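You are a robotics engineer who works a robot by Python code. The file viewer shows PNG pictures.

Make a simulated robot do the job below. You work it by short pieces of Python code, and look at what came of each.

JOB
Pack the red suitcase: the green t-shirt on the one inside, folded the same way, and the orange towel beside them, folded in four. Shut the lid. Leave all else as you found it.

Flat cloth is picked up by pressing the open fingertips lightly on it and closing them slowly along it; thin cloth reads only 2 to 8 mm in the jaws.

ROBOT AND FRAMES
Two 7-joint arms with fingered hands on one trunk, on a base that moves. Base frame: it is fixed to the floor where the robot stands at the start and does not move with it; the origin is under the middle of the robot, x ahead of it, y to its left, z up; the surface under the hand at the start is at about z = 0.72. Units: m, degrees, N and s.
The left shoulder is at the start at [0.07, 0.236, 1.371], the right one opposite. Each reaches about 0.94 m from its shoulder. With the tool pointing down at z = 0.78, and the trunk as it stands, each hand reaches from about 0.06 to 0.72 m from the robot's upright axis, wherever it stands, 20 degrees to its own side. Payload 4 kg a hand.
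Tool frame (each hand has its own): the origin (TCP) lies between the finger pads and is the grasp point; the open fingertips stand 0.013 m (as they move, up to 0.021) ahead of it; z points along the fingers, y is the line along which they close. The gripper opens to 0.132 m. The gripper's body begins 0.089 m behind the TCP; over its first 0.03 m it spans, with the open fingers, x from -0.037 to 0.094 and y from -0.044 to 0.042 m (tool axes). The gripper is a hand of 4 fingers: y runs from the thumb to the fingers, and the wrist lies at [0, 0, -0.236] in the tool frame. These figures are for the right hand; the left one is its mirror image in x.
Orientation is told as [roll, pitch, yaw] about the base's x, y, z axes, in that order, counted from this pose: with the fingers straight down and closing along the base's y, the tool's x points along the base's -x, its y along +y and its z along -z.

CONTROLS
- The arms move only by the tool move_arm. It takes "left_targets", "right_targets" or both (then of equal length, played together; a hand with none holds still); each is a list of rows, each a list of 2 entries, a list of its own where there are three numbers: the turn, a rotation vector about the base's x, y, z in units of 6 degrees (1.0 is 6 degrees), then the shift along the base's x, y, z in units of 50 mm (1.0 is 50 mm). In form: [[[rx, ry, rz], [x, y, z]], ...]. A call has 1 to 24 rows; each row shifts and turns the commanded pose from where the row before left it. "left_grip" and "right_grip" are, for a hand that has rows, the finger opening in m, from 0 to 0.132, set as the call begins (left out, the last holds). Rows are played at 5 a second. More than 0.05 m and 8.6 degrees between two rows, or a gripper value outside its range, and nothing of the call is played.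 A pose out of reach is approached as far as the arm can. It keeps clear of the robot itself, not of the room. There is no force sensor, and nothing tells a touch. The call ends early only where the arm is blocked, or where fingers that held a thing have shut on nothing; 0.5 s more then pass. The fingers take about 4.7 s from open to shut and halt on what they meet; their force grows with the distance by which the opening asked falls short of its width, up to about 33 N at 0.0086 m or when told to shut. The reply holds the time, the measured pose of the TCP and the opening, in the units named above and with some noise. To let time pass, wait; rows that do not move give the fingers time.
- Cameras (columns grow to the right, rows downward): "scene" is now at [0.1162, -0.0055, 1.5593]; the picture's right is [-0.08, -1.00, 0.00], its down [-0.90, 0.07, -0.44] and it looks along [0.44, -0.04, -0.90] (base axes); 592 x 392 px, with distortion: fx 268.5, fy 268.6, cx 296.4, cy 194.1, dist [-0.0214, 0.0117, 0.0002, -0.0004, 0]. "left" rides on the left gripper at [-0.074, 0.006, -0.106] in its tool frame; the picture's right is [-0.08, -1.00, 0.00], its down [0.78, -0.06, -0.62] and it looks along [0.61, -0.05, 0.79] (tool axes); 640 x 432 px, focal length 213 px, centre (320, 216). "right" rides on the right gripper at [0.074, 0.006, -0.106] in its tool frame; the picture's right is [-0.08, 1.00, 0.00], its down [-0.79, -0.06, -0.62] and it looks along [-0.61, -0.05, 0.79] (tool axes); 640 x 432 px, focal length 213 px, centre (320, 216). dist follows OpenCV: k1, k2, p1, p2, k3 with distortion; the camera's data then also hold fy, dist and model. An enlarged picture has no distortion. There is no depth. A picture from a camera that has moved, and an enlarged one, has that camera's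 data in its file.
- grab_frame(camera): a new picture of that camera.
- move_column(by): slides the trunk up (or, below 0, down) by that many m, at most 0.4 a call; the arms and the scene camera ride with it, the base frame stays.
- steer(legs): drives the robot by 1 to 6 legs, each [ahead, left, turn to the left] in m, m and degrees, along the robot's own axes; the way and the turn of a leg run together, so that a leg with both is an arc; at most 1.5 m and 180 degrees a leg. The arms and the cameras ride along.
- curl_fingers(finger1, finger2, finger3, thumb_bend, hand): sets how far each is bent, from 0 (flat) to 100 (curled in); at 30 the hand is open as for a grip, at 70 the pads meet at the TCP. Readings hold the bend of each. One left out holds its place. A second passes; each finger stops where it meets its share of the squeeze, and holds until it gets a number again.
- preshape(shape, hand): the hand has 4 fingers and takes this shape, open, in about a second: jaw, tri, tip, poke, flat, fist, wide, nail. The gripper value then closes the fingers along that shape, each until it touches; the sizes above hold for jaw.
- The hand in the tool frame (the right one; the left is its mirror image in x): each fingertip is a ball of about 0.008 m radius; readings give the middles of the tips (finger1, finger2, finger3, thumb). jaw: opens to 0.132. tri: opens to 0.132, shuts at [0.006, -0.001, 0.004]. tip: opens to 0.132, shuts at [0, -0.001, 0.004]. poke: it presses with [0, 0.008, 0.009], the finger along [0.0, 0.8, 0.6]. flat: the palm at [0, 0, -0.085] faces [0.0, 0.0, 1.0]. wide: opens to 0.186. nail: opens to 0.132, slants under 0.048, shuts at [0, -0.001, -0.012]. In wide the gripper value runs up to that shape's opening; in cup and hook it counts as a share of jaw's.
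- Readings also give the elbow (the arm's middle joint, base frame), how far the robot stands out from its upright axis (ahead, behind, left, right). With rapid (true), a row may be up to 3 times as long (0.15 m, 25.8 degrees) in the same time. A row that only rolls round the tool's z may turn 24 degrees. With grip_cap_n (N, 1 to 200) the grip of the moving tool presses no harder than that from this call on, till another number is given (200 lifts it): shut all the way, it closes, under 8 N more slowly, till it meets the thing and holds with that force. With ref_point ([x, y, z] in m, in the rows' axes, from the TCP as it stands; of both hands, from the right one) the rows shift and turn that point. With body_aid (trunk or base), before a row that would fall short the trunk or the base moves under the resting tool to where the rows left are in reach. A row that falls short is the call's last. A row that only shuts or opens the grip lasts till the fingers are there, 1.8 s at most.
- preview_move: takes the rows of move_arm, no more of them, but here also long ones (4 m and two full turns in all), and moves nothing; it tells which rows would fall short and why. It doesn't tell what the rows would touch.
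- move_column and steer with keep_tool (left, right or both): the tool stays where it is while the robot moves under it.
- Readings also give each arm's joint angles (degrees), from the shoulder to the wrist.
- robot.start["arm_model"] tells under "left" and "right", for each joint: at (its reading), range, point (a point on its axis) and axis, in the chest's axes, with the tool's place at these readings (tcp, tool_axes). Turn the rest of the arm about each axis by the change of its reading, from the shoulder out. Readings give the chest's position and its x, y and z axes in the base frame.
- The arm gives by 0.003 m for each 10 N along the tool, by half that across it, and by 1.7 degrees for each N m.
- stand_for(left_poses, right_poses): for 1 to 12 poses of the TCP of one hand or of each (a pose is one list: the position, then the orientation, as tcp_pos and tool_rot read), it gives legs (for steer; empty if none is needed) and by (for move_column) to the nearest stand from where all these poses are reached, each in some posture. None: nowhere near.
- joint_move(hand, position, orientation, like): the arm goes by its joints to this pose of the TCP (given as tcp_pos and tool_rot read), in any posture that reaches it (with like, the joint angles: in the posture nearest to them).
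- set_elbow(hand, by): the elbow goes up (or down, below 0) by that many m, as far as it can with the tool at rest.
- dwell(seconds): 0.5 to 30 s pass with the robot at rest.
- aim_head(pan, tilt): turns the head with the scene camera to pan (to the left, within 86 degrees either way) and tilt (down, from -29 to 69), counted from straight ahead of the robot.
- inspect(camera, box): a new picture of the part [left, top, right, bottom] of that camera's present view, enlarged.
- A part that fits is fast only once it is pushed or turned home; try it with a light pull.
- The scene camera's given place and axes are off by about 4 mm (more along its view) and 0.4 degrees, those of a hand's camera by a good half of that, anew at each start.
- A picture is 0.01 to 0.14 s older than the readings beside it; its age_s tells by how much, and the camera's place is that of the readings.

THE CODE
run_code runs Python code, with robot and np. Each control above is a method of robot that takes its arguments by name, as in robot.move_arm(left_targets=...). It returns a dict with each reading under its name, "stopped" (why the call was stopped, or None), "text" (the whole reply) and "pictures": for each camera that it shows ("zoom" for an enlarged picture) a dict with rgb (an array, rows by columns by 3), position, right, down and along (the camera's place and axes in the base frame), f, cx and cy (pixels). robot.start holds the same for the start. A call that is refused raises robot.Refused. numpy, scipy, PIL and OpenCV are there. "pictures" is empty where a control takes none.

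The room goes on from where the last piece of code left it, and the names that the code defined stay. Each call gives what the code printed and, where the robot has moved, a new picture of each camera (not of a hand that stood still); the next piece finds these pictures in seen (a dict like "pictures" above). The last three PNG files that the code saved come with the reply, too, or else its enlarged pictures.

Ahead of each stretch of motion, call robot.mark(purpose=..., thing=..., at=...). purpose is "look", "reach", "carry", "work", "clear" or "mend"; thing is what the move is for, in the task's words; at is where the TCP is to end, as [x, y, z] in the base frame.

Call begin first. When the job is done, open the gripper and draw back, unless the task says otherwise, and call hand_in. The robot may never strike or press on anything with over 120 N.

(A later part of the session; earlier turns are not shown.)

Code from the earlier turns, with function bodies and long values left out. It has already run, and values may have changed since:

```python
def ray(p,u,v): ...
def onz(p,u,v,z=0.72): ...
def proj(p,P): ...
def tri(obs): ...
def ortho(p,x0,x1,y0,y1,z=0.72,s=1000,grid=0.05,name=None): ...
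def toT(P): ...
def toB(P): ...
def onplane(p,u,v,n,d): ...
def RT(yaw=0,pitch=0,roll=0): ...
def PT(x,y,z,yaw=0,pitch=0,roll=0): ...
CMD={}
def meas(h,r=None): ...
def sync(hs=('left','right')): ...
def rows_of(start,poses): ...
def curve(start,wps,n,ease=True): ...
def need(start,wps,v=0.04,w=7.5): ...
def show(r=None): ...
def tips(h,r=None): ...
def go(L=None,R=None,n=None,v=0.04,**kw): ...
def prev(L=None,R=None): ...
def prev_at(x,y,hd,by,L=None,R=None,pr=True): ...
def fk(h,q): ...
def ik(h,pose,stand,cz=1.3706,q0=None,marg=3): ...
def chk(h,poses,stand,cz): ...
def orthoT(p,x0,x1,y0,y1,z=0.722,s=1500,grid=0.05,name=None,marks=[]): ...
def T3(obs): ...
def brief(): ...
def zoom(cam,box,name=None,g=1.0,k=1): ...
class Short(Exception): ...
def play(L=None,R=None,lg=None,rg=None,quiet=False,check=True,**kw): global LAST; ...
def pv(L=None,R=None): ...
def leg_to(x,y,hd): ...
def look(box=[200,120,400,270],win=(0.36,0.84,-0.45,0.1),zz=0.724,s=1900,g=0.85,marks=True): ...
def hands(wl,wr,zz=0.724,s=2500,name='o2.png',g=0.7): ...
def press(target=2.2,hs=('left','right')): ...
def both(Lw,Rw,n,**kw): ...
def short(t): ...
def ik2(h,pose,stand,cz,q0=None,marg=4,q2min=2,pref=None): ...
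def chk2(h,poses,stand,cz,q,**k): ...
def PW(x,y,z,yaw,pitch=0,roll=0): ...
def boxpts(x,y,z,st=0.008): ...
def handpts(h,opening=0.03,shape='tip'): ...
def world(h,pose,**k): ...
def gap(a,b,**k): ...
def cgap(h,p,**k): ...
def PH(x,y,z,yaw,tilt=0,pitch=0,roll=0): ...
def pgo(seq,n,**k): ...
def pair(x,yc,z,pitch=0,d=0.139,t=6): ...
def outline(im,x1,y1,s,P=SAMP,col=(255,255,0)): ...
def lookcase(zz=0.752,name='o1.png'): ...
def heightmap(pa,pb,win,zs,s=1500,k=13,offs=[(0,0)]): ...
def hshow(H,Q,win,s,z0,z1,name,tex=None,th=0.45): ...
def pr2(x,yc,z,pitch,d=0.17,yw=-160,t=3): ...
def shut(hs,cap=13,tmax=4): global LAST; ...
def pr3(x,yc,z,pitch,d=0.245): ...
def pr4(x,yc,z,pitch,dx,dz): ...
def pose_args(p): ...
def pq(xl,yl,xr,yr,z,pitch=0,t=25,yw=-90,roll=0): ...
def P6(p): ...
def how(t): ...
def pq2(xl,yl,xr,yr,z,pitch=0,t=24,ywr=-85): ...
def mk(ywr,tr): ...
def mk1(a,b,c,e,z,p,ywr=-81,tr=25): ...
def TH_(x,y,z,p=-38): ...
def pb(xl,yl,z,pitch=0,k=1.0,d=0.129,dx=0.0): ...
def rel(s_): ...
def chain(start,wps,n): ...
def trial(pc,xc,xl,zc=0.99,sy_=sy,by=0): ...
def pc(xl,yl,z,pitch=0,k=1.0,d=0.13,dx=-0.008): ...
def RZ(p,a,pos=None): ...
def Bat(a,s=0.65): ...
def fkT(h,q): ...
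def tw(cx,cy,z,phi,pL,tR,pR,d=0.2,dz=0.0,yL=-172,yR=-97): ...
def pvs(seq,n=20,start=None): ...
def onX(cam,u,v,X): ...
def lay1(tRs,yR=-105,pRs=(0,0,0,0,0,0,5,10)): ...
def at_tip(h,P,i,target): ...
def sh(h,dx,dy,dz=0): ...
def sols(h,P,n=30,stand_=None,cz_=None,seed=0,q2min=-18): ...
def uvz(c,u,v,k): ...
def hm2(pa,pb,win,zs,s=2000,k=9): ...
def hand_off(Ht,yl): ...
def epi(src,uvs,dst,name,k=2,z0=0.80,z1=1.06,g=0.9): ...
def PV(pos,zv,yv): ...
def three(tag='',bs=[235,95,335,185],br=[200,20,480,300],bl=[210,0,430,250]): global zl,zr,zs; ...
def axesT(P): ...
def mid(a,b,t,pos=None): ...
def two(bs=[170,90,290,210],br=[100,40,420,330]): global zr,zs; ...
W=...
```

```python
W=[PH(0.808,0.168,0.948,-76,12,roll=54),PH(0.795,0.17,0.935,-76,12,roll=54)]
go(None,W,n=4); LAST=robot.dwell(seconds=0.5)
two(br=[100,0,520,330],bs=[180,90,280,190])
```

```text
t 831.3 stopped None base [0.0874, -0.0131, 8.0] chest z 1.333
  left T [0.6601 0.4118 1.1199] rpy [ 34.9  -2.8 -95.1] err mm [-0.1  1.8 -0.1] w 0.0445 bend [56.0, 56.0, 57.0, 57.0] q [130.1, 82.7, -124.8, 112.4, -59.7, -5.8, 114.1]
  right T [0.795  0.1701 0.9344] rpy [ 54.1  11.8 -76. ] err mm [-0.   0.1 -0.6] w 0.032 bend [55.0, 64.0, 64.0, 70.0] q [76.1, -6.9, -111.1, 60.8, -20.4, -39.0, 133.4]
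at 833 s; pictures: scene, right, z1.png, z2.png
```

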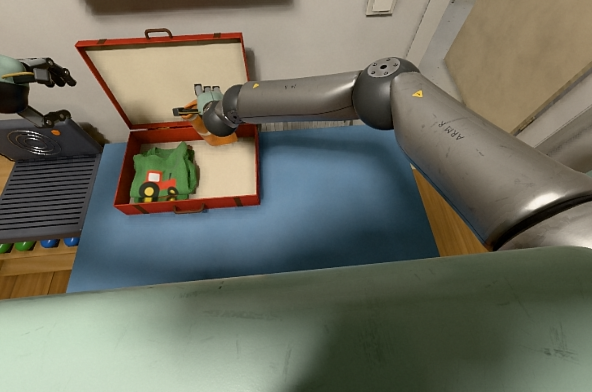

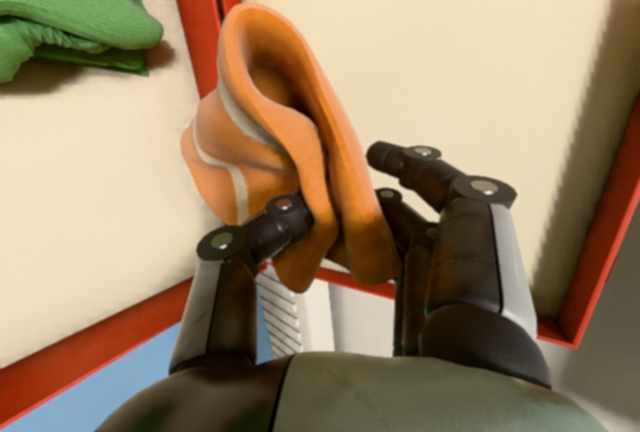

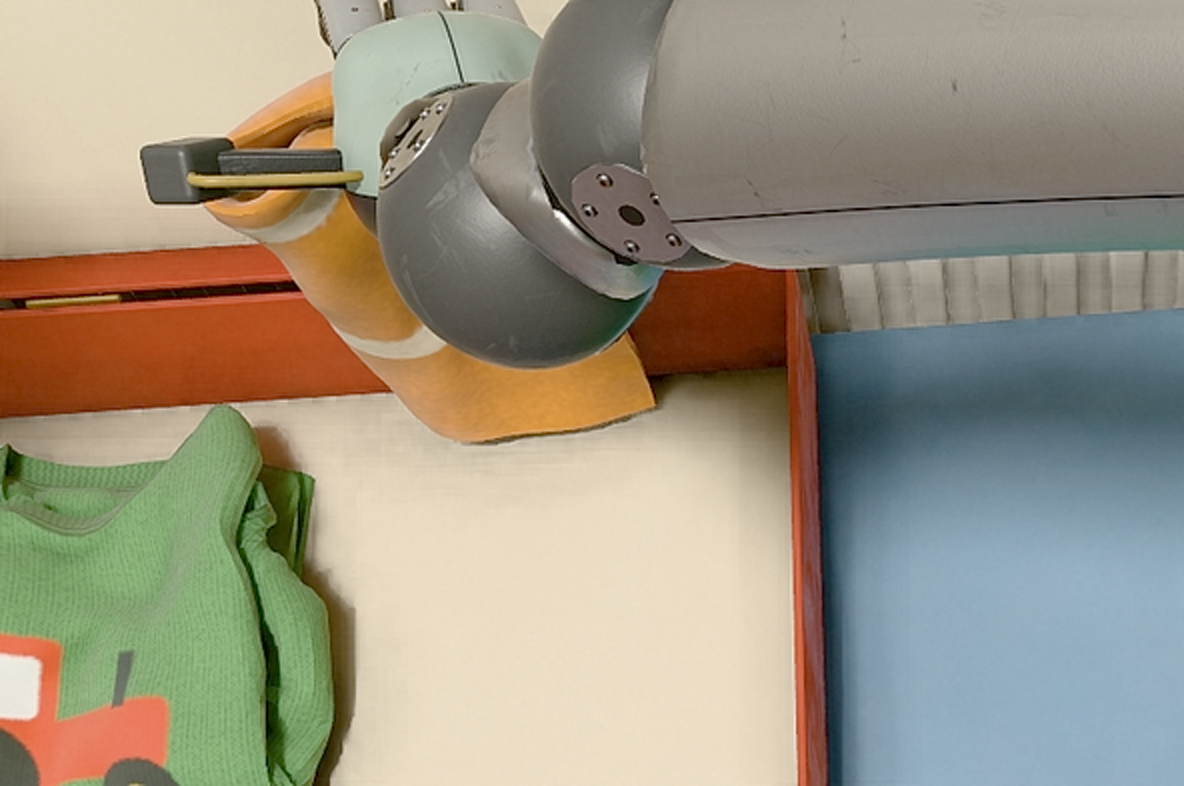

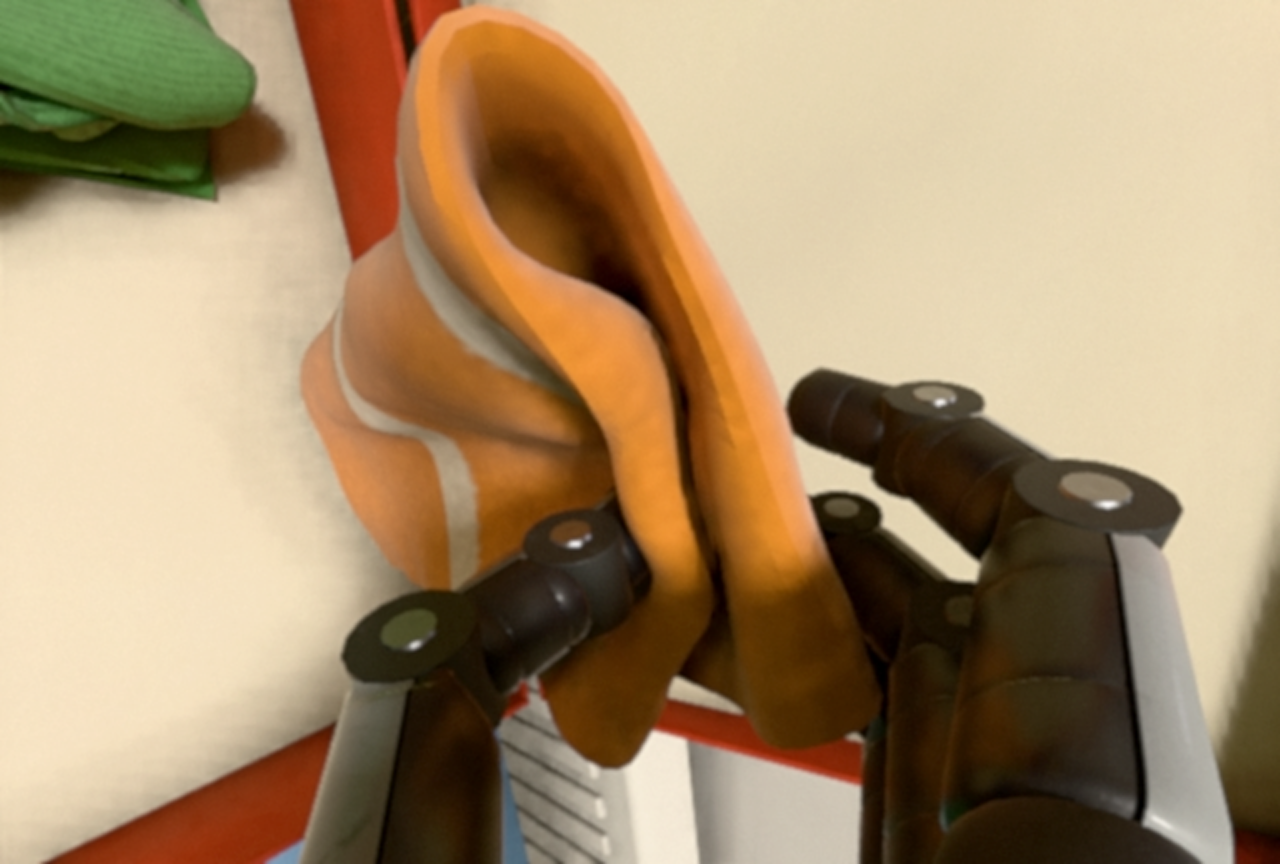

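```python
W=[PH(0.768,0.167,0.922,-76,12,roll=53),PH(0.742,0.162,0.897,-77,11,roll=52),PH(0.712,0.154,0.858,-78,9,roll=51),PH(0.688,0.147,0.825,-80,6,roll=50)]
go(None,W,n=12)
two(br=[100,0,520,330],bs=[180,110,280,210])
```

```text
t 835.3 stopped None base [0.0874, -0.0131, 8.0] chest z 1.3343
  left T [0.6601 0.4117 1.1199] rpy [ 34.9  -2.8 -95.1] err mm [-0.1  1.7 -0.1] w 0.0445 bend [56.0, 56.0, 57.0, 57.0] q [129.9, 82.7, -125.0, 112.3, -59.5, -5.9, 114.0]
  right T [0.6877 0.1471 0.8251] rpy [ 50.1   6.  -79.8] err mm [-0.3  0.   0.1] w 0.032 bend [55.0, 64.0, 64.0, 70.0] q [65.8, -7.5, -116.7, 67.3, -20.7, -53.9, 135.6]
at 836 s; pictures: scene, right, z1.png, z2.png
```

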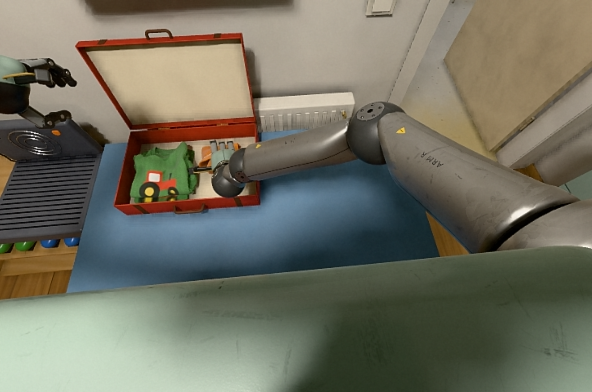

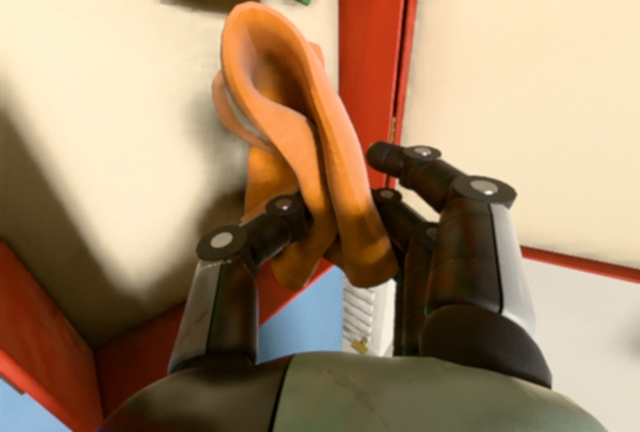

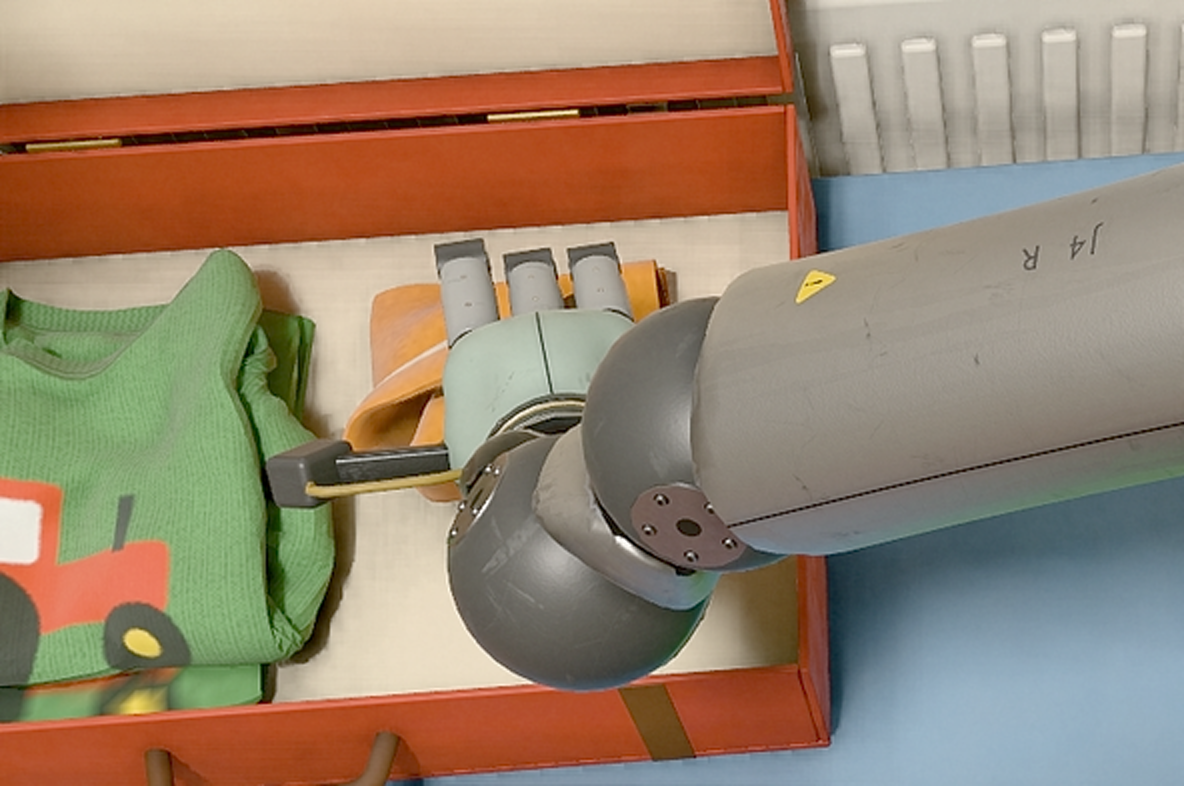

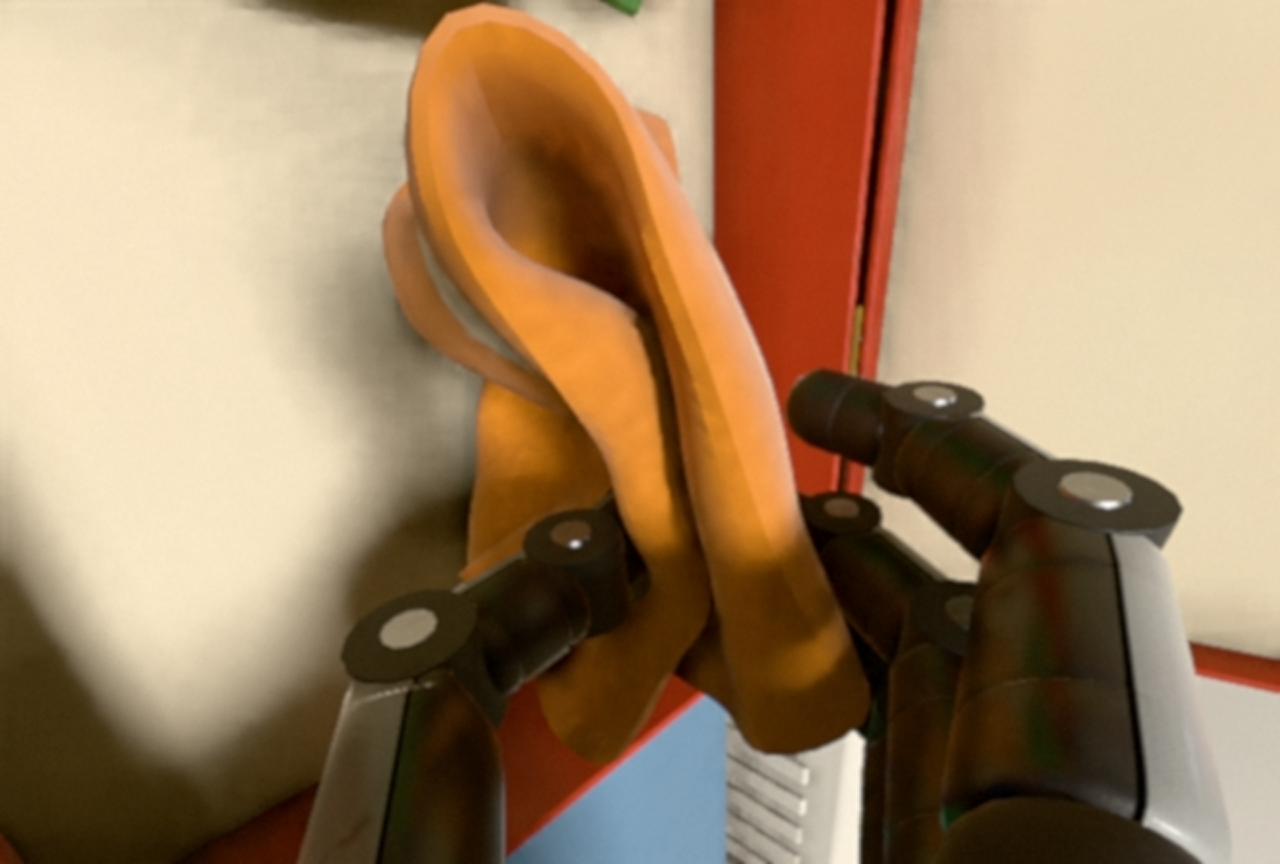

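```python
for P in (PH(0.636,0.142,0.806,-84,3,roll=50),PH(0.636,0.142,0.80,-84,3,roll=44),PH(0.64,0.142,0.79,-86,3,roll=38),PH(0.636,0.142,0.775,-88,3,roll=24)):
    print(round(cgap('right',P,opening=0.012,shape='jaw'),3),pv(None,[P]))
W=[PH(0.66,0.143,0.81,-82,4,roll=48),PH(0.636,0.141,0.802,-84,3,roll=45)]
go(None,W,n=6)
two(br=[100,0,520,330],bs=[180,120,280,220])
```

```text
0.004 every row is in reach
0.005 every row is in reach
0.007 every row is in reach
0.006 every row is in reach
t 837.1 stopped None base [0.0874, -0.0131, 8.0] chest z 1.3339
  left T [0.6599 0.4118 1.1199] rpy [ 34.9  -2.8 -95.1] err mm [-0.3  1.8 -0.1] w 0.0445 bend [56.0, 56.0, 57.0, 57.0] q [130.0, 82.6, -124.9, 112.3, -59.5, -5.8, 114.1]
  right T [0.6354 0.1415 0.8019] rpy [ 45.3   2.9 -83.9] err mm [-0.7  0.4 -0.1] w 0.0322 bend [55.0, 64.0, 64.0, 70.0] q [59.8, -8.0, -110.4, 69.0, -30.5, -61.5, 137.8]
at 838 s; pictures: scene, right, z1.png, z2.png
```

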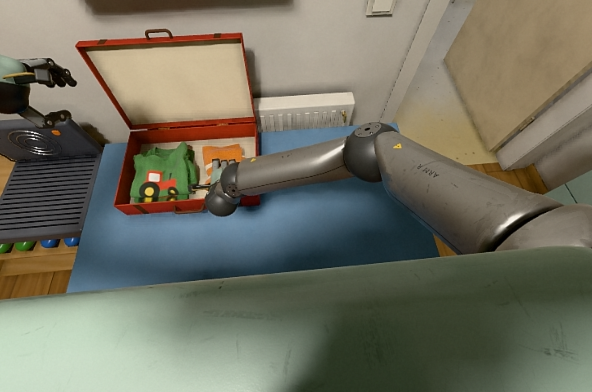

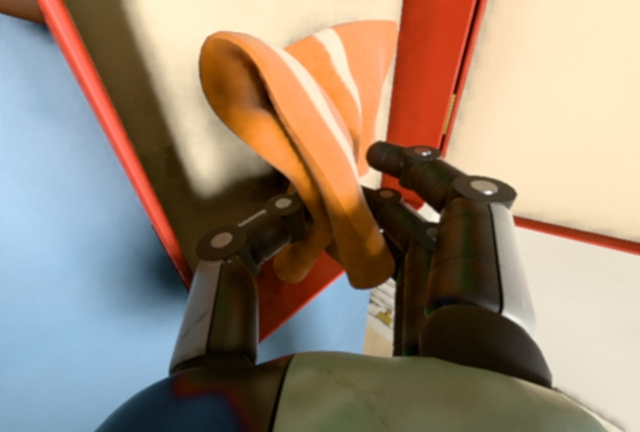

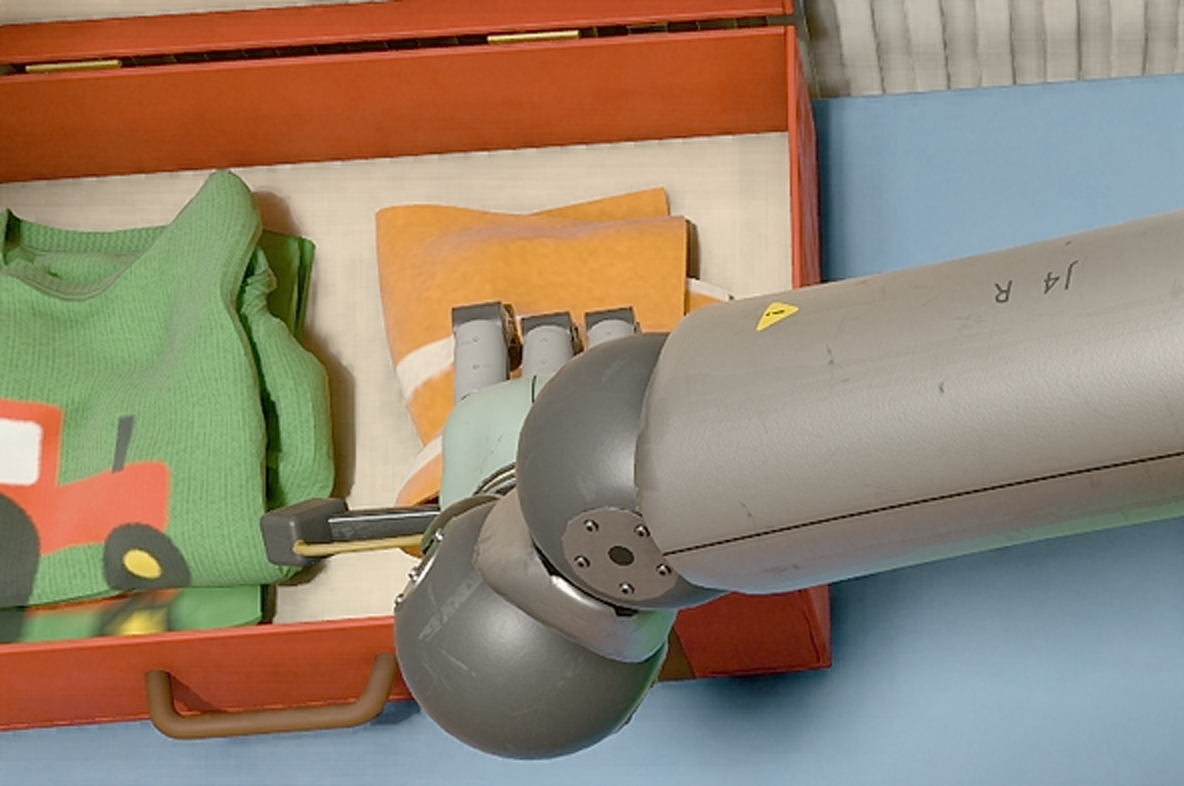

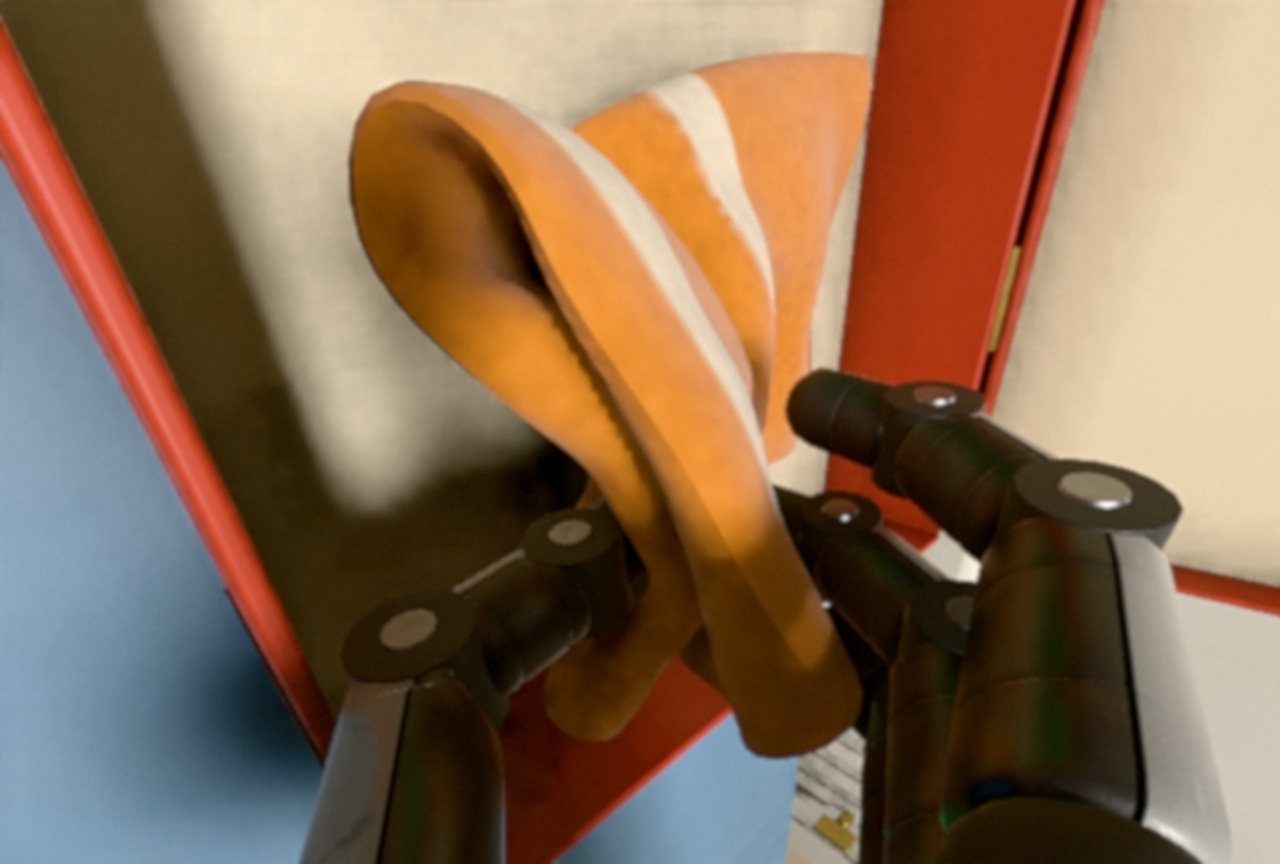

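```python
robot.mark(purpose='clear',thing='orange towel',at=[float(v) for v in toB([0.60,0.10,0.90])])
P=PH(0.646,0.14,0.796,-84,3,roll=42); print(cgap('right',P,opening=0.012,shape='jaw'))
play(None,[P],quiet=True)
LAST=robot.curl_fingers(finger1=42,finger2=42,finger3=42,thumb_bend=68,hand='right'); brief()
two(br=[100,0,520,330],bs=[180,120,280,220])
```

```text
0.012678467888140348
839.6  | l cmd z 1.1200 dz -0.2 tipz [4.8 5.5 4.7 3.8] tipy [ 31.4  31.   29.9 -32.1] w 0.0445 | r cmd z 0.7960 dz 0.1 tipz [5.1 7.1 7.7 2.4] tipy [ 53.6  43.2  40.1 -13.1] w 0.0562
at 840 s; pictures: scene, right, z1.png, z2.png
```

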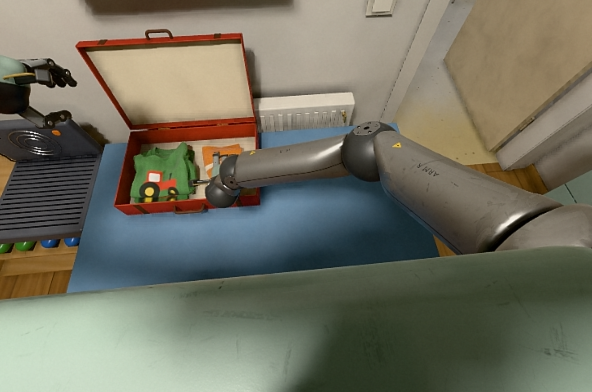

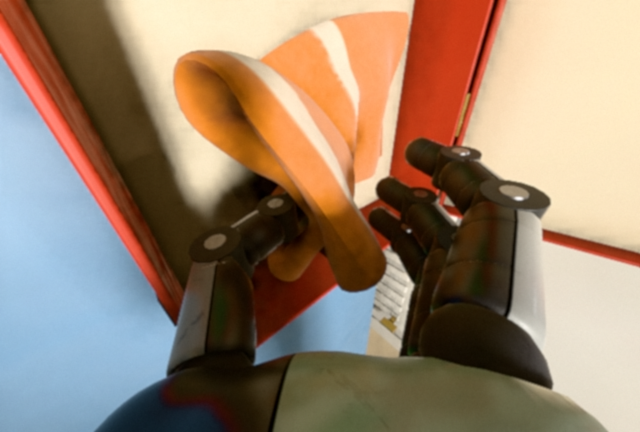

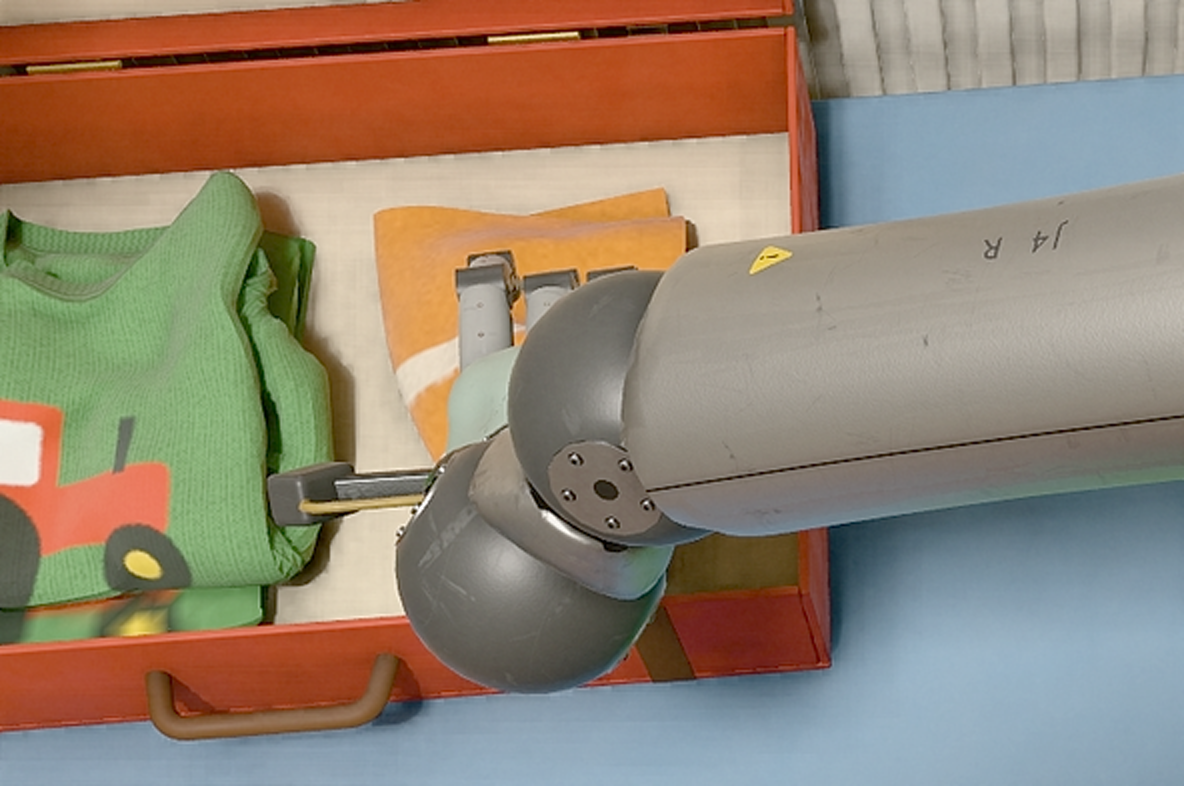

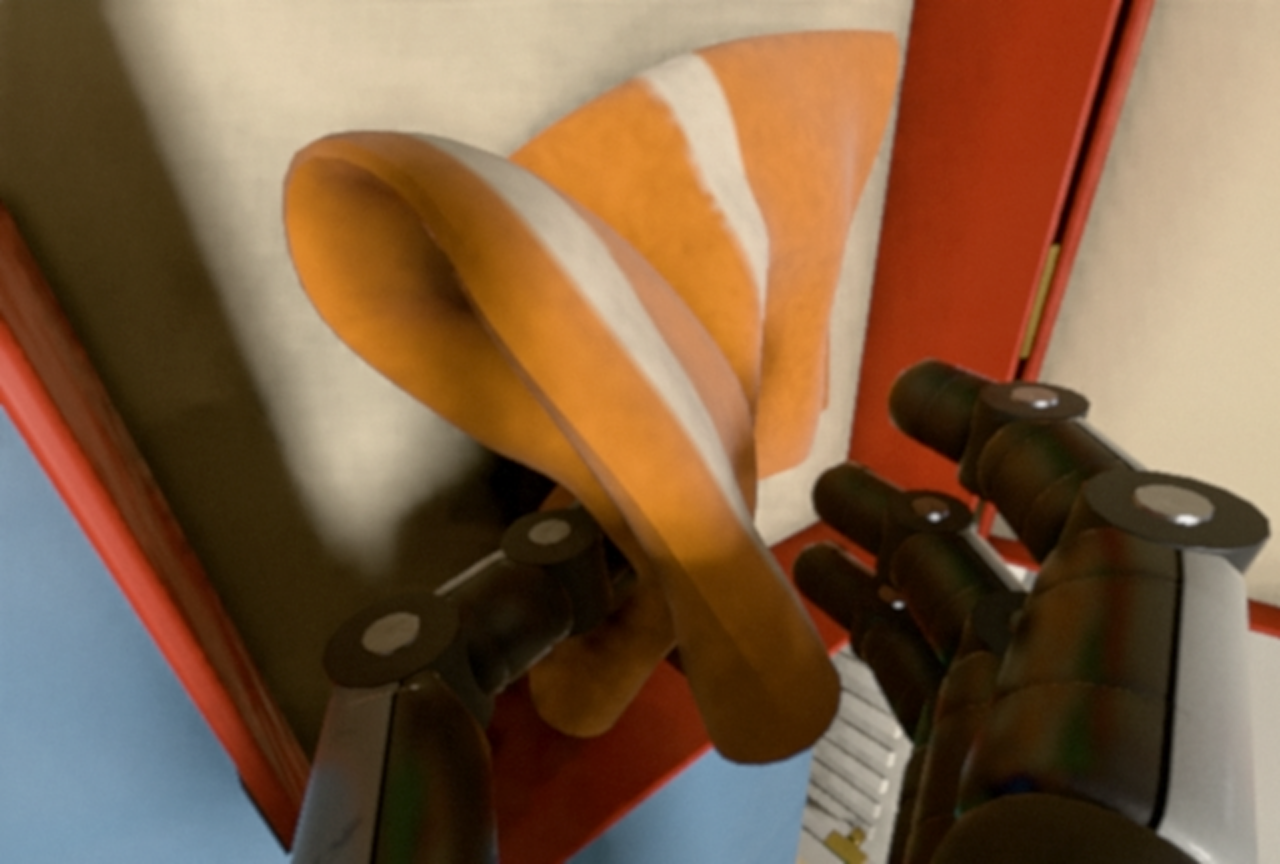

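```python
W=[PH(0.634,0.118,0.806,-84,3,roll=40),PH(0.612,0.092,0.828,-85,3,roll=36),PH(0.58,0.05,0.86,-87,3,roll=32),PH(0.55,-0.08,0.89,-92,5,roll=28)]
print([round(cgap('right',w,opening=0.012,shape='jaw'),3) for w in curve(CMD['right'],W,12)],pv(None,W))
go(None,W,n=13); LAST=robot.dwell(seconds=0.5)
zc=lookcase(0.742,'o1.png'); zs=zoom('scene',[190,130,270,210],'z1.png',g=0.7,k=2)
```

```text
[np.float64(0.01), np.float64(0.01), np.float64(0.015), np.float64(0.021), np.float64(0.036), np.float64(0.049), np.float64(0.064), np.float64(0.083), np.float64(0.102), np.float64(0.118), np.float64(0.132), np.float64(0.143)] every row is in reach
t 842.7 stopped None base [0.0874, -0.0131, 8.0] chest z 1.3335
  left T [0.66   0.4114 1.12  ] rpy [ 34.9  -2.8 -95.1] err mm [-0.2  1.4  0. ] w 0.0445 bend [56.0, 56.0, 57.0, 57.0] q [129.9, 82.5, -125.0, 112.0, -59.4, -5.6, 113.9]
  right T [ 0.5495 -0.0807  0.8894] rpy [ 28.    4.9 -91.8] err mm [-0.4 -0.8 -0.6] w 0.0562 bend [42.0, 42.0, 42.0, 67.0] q [3.2, 4.1, -21.0, 116.8, -72.3, -91.9, 96.8]
at 843 s; pictures: scene, right, o1.png, z1.png
```

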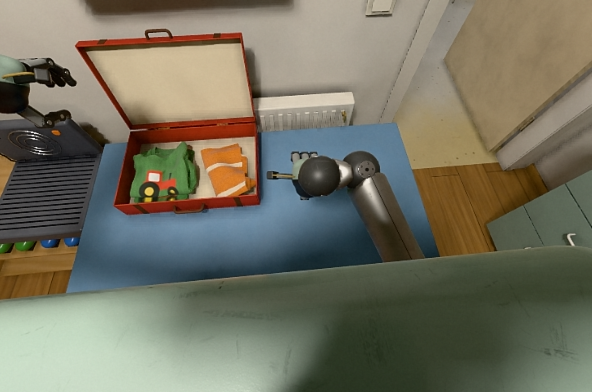

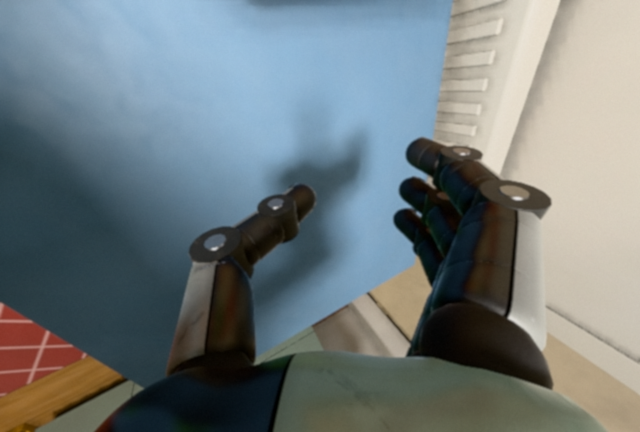

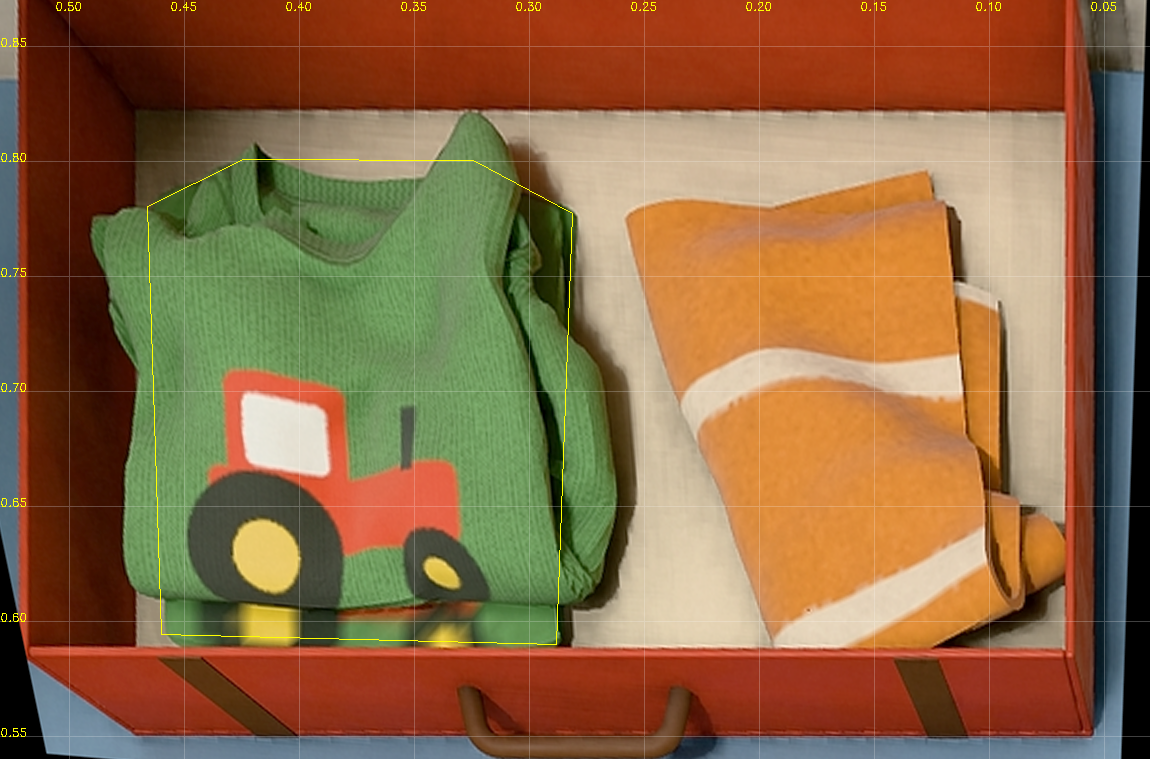

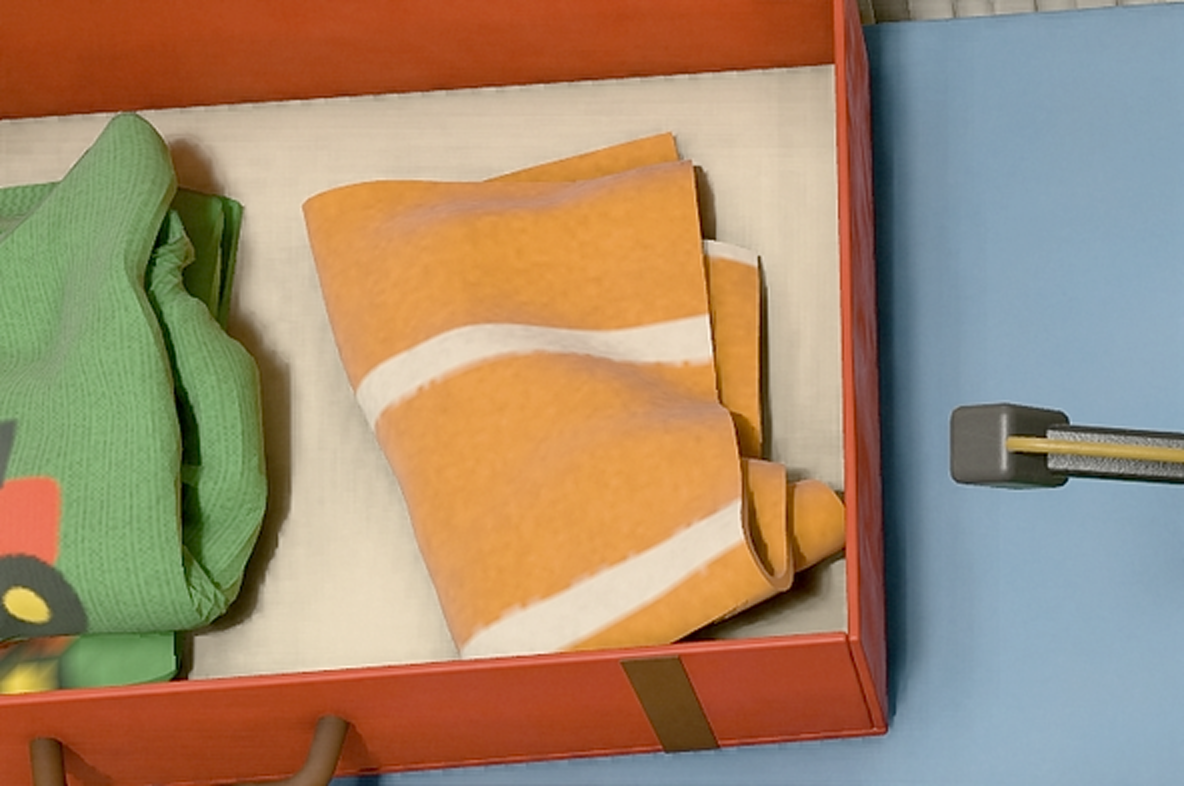

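```python
zs=zoom('scene',[225,160,262,200],'z1.png',g=0.6,k=2)
zs2=zoom('scene',[195,170,250,205],'z2.png',g=0.6,k=2)
```

```text
at 843 s; pictures: z1.png, z2.png
```

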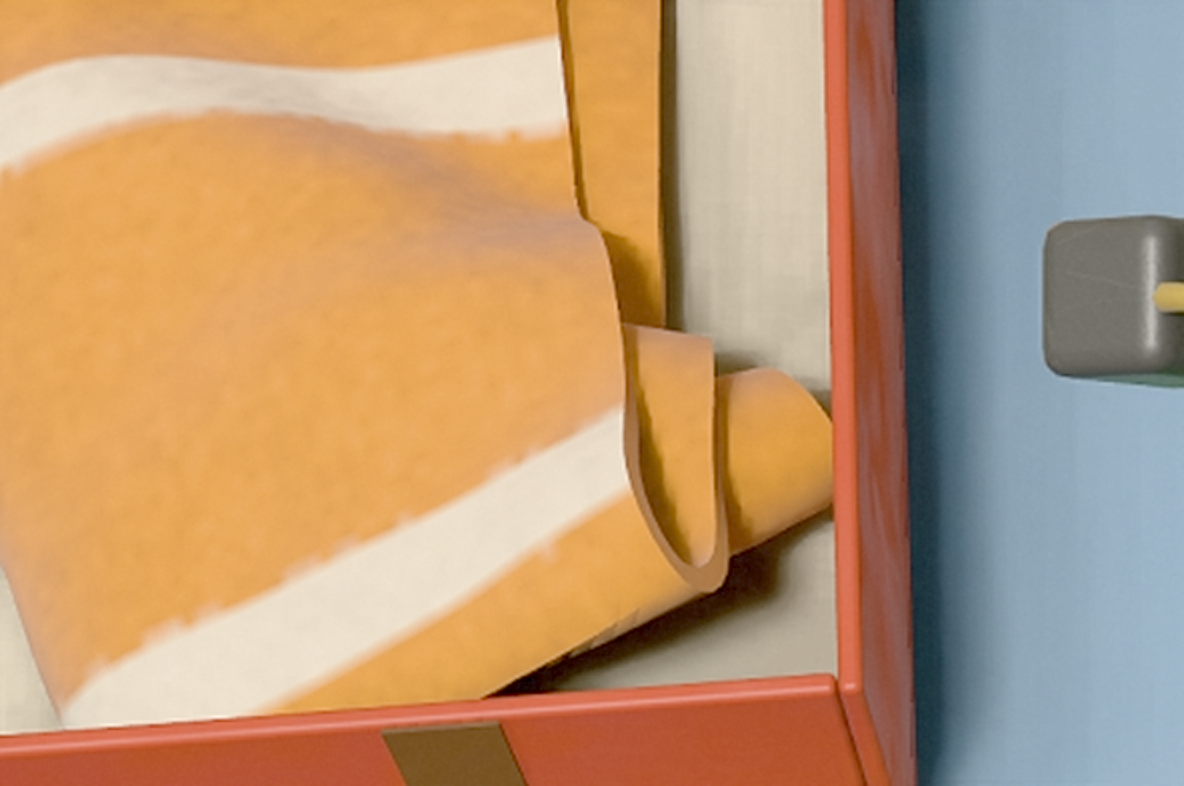

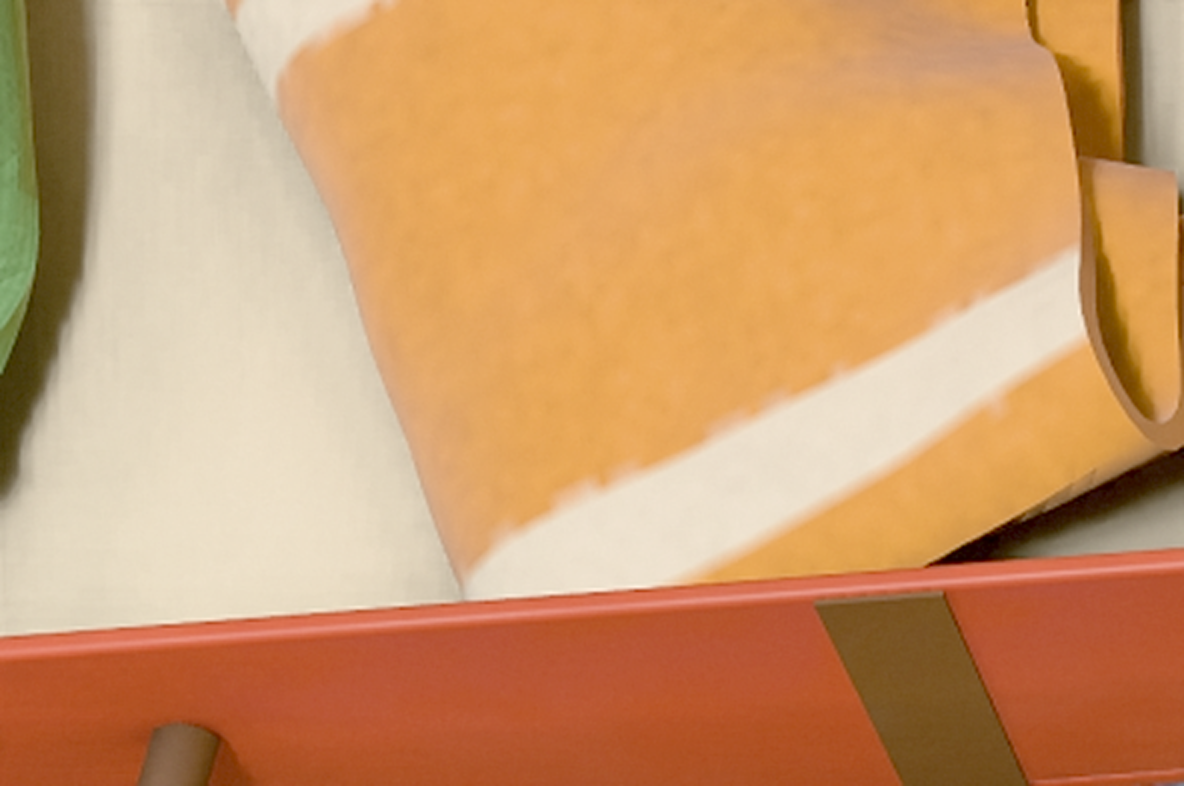

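```python
P=PH(0.70,0.135,0.825,-88,4)
robot.mark(purpose='reach',thing='orange towel (square it in the case)',at=[float(v) for v in toB([0.72,0.15,0.75])])
W=[PH(0.68,0.24,0.98,-92,0,roll=15),P]
print(pv(W,None),gap(P,CMD['right'],opening=0.06,shape='jaw'))
go(W,None,n=13)
zl=zoom('left',[170,60,480,220],'z1.png',g=0.6,k=2)
zl2=zoom('left',[320,90,460,200],'z2.png',g=0.6,k=2)
```

```text
every row is in reach 0.12434000129451692
t 846.9 stopped None base [0.0874, -0.0131, 8.0] chest z 1.3334
  left T [0.7003 0.1365 0.8257] rpy [  0.2   4.1 -88. ] err mm [0.1 1.5 0.7] w 0.0445 bend [56.0, 56.0, 57.0, 57.0] q [84.5, 12.3, -123.1, 59.9, -60.3, 8.9, 144.2]
  right T [ 0.5496 -0.0812  0.8897] rpy [ 28.1   4.9 -91.9] err mm [-0.2 -1.2 -0.3] w 0.0562 bend [42.0, 42.0, 42.0, 67.0] q [3.2, 4.2, -21.4, 117.0, -72.4, -92.2, 97.2]
at 847 s; pictures: scene, left, z1.png, z2.png
```

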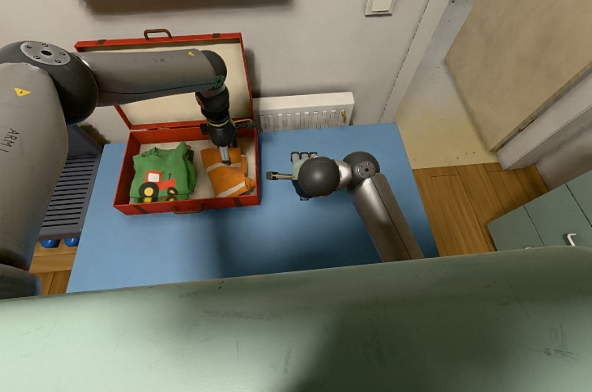

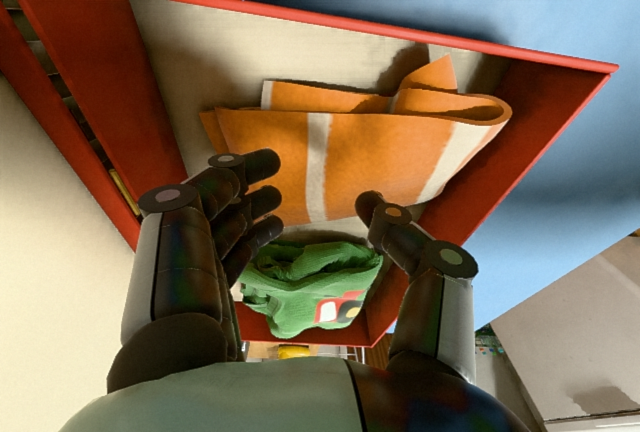

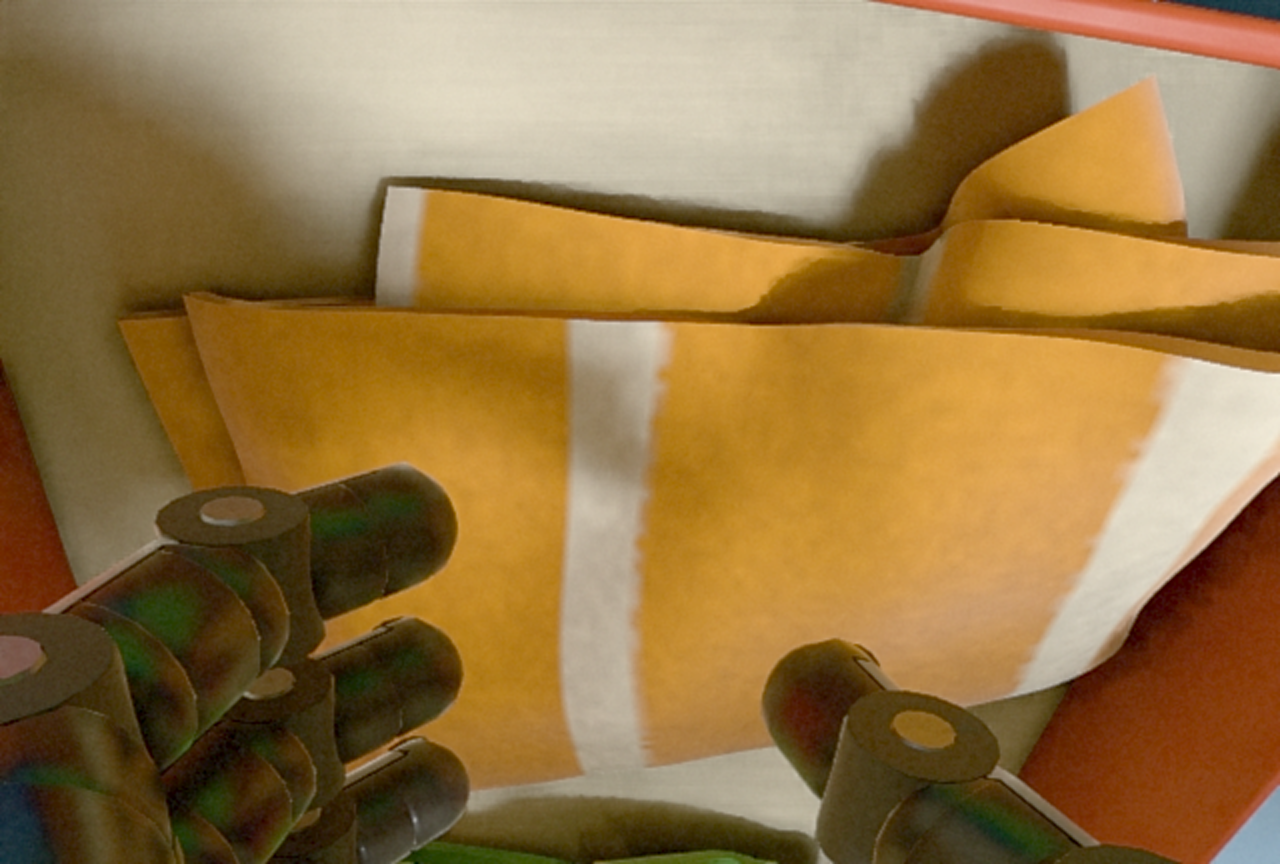

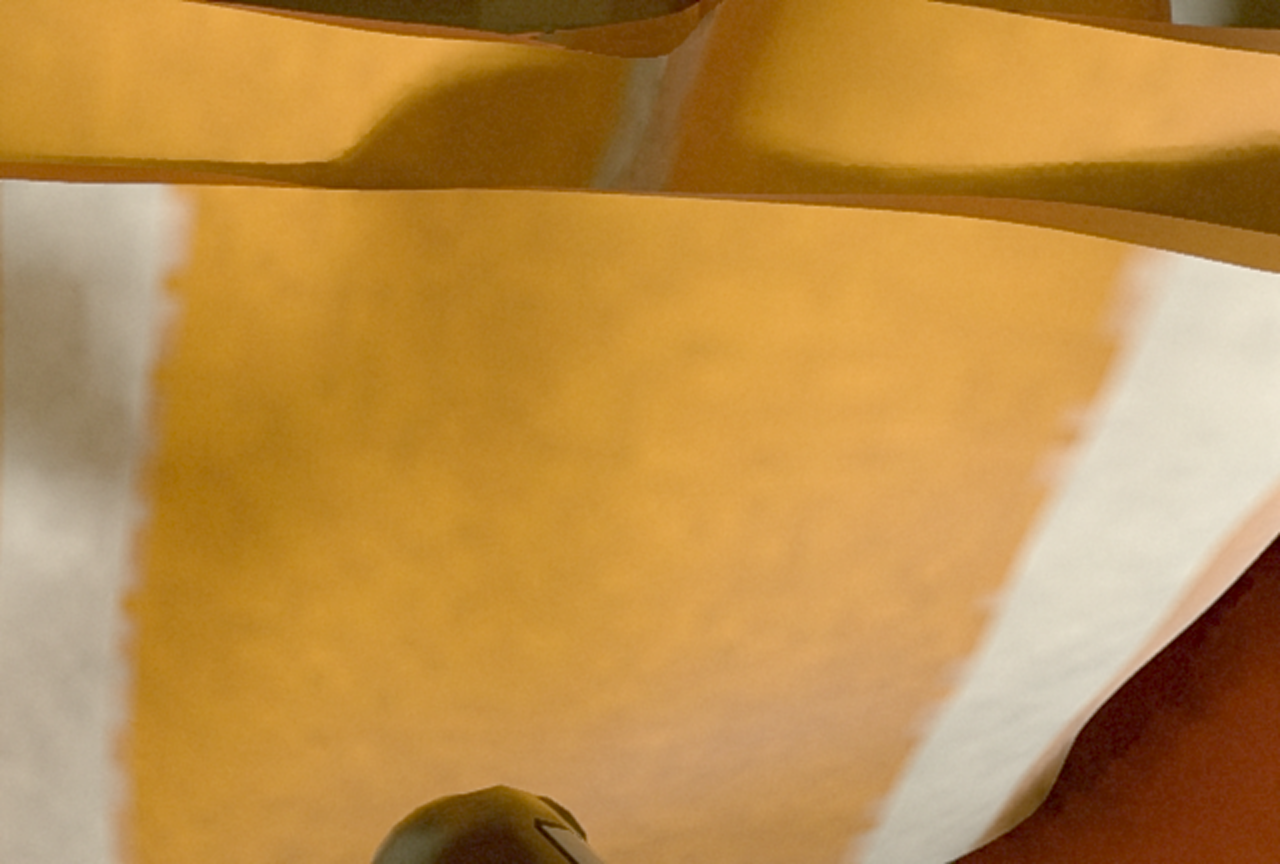

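```python
zl3=zoom('left',[370,30,540,160],'z2.png',g=0.6,k=2)
epi(zs,[(712,588),(622,410),(713,340),(765,370),(830,440),(585,222)],zl3,'z2.png',z0=0.72,z1=0.80,g=0.6)
```

```text
at 847 s; pictures: z2.png
```

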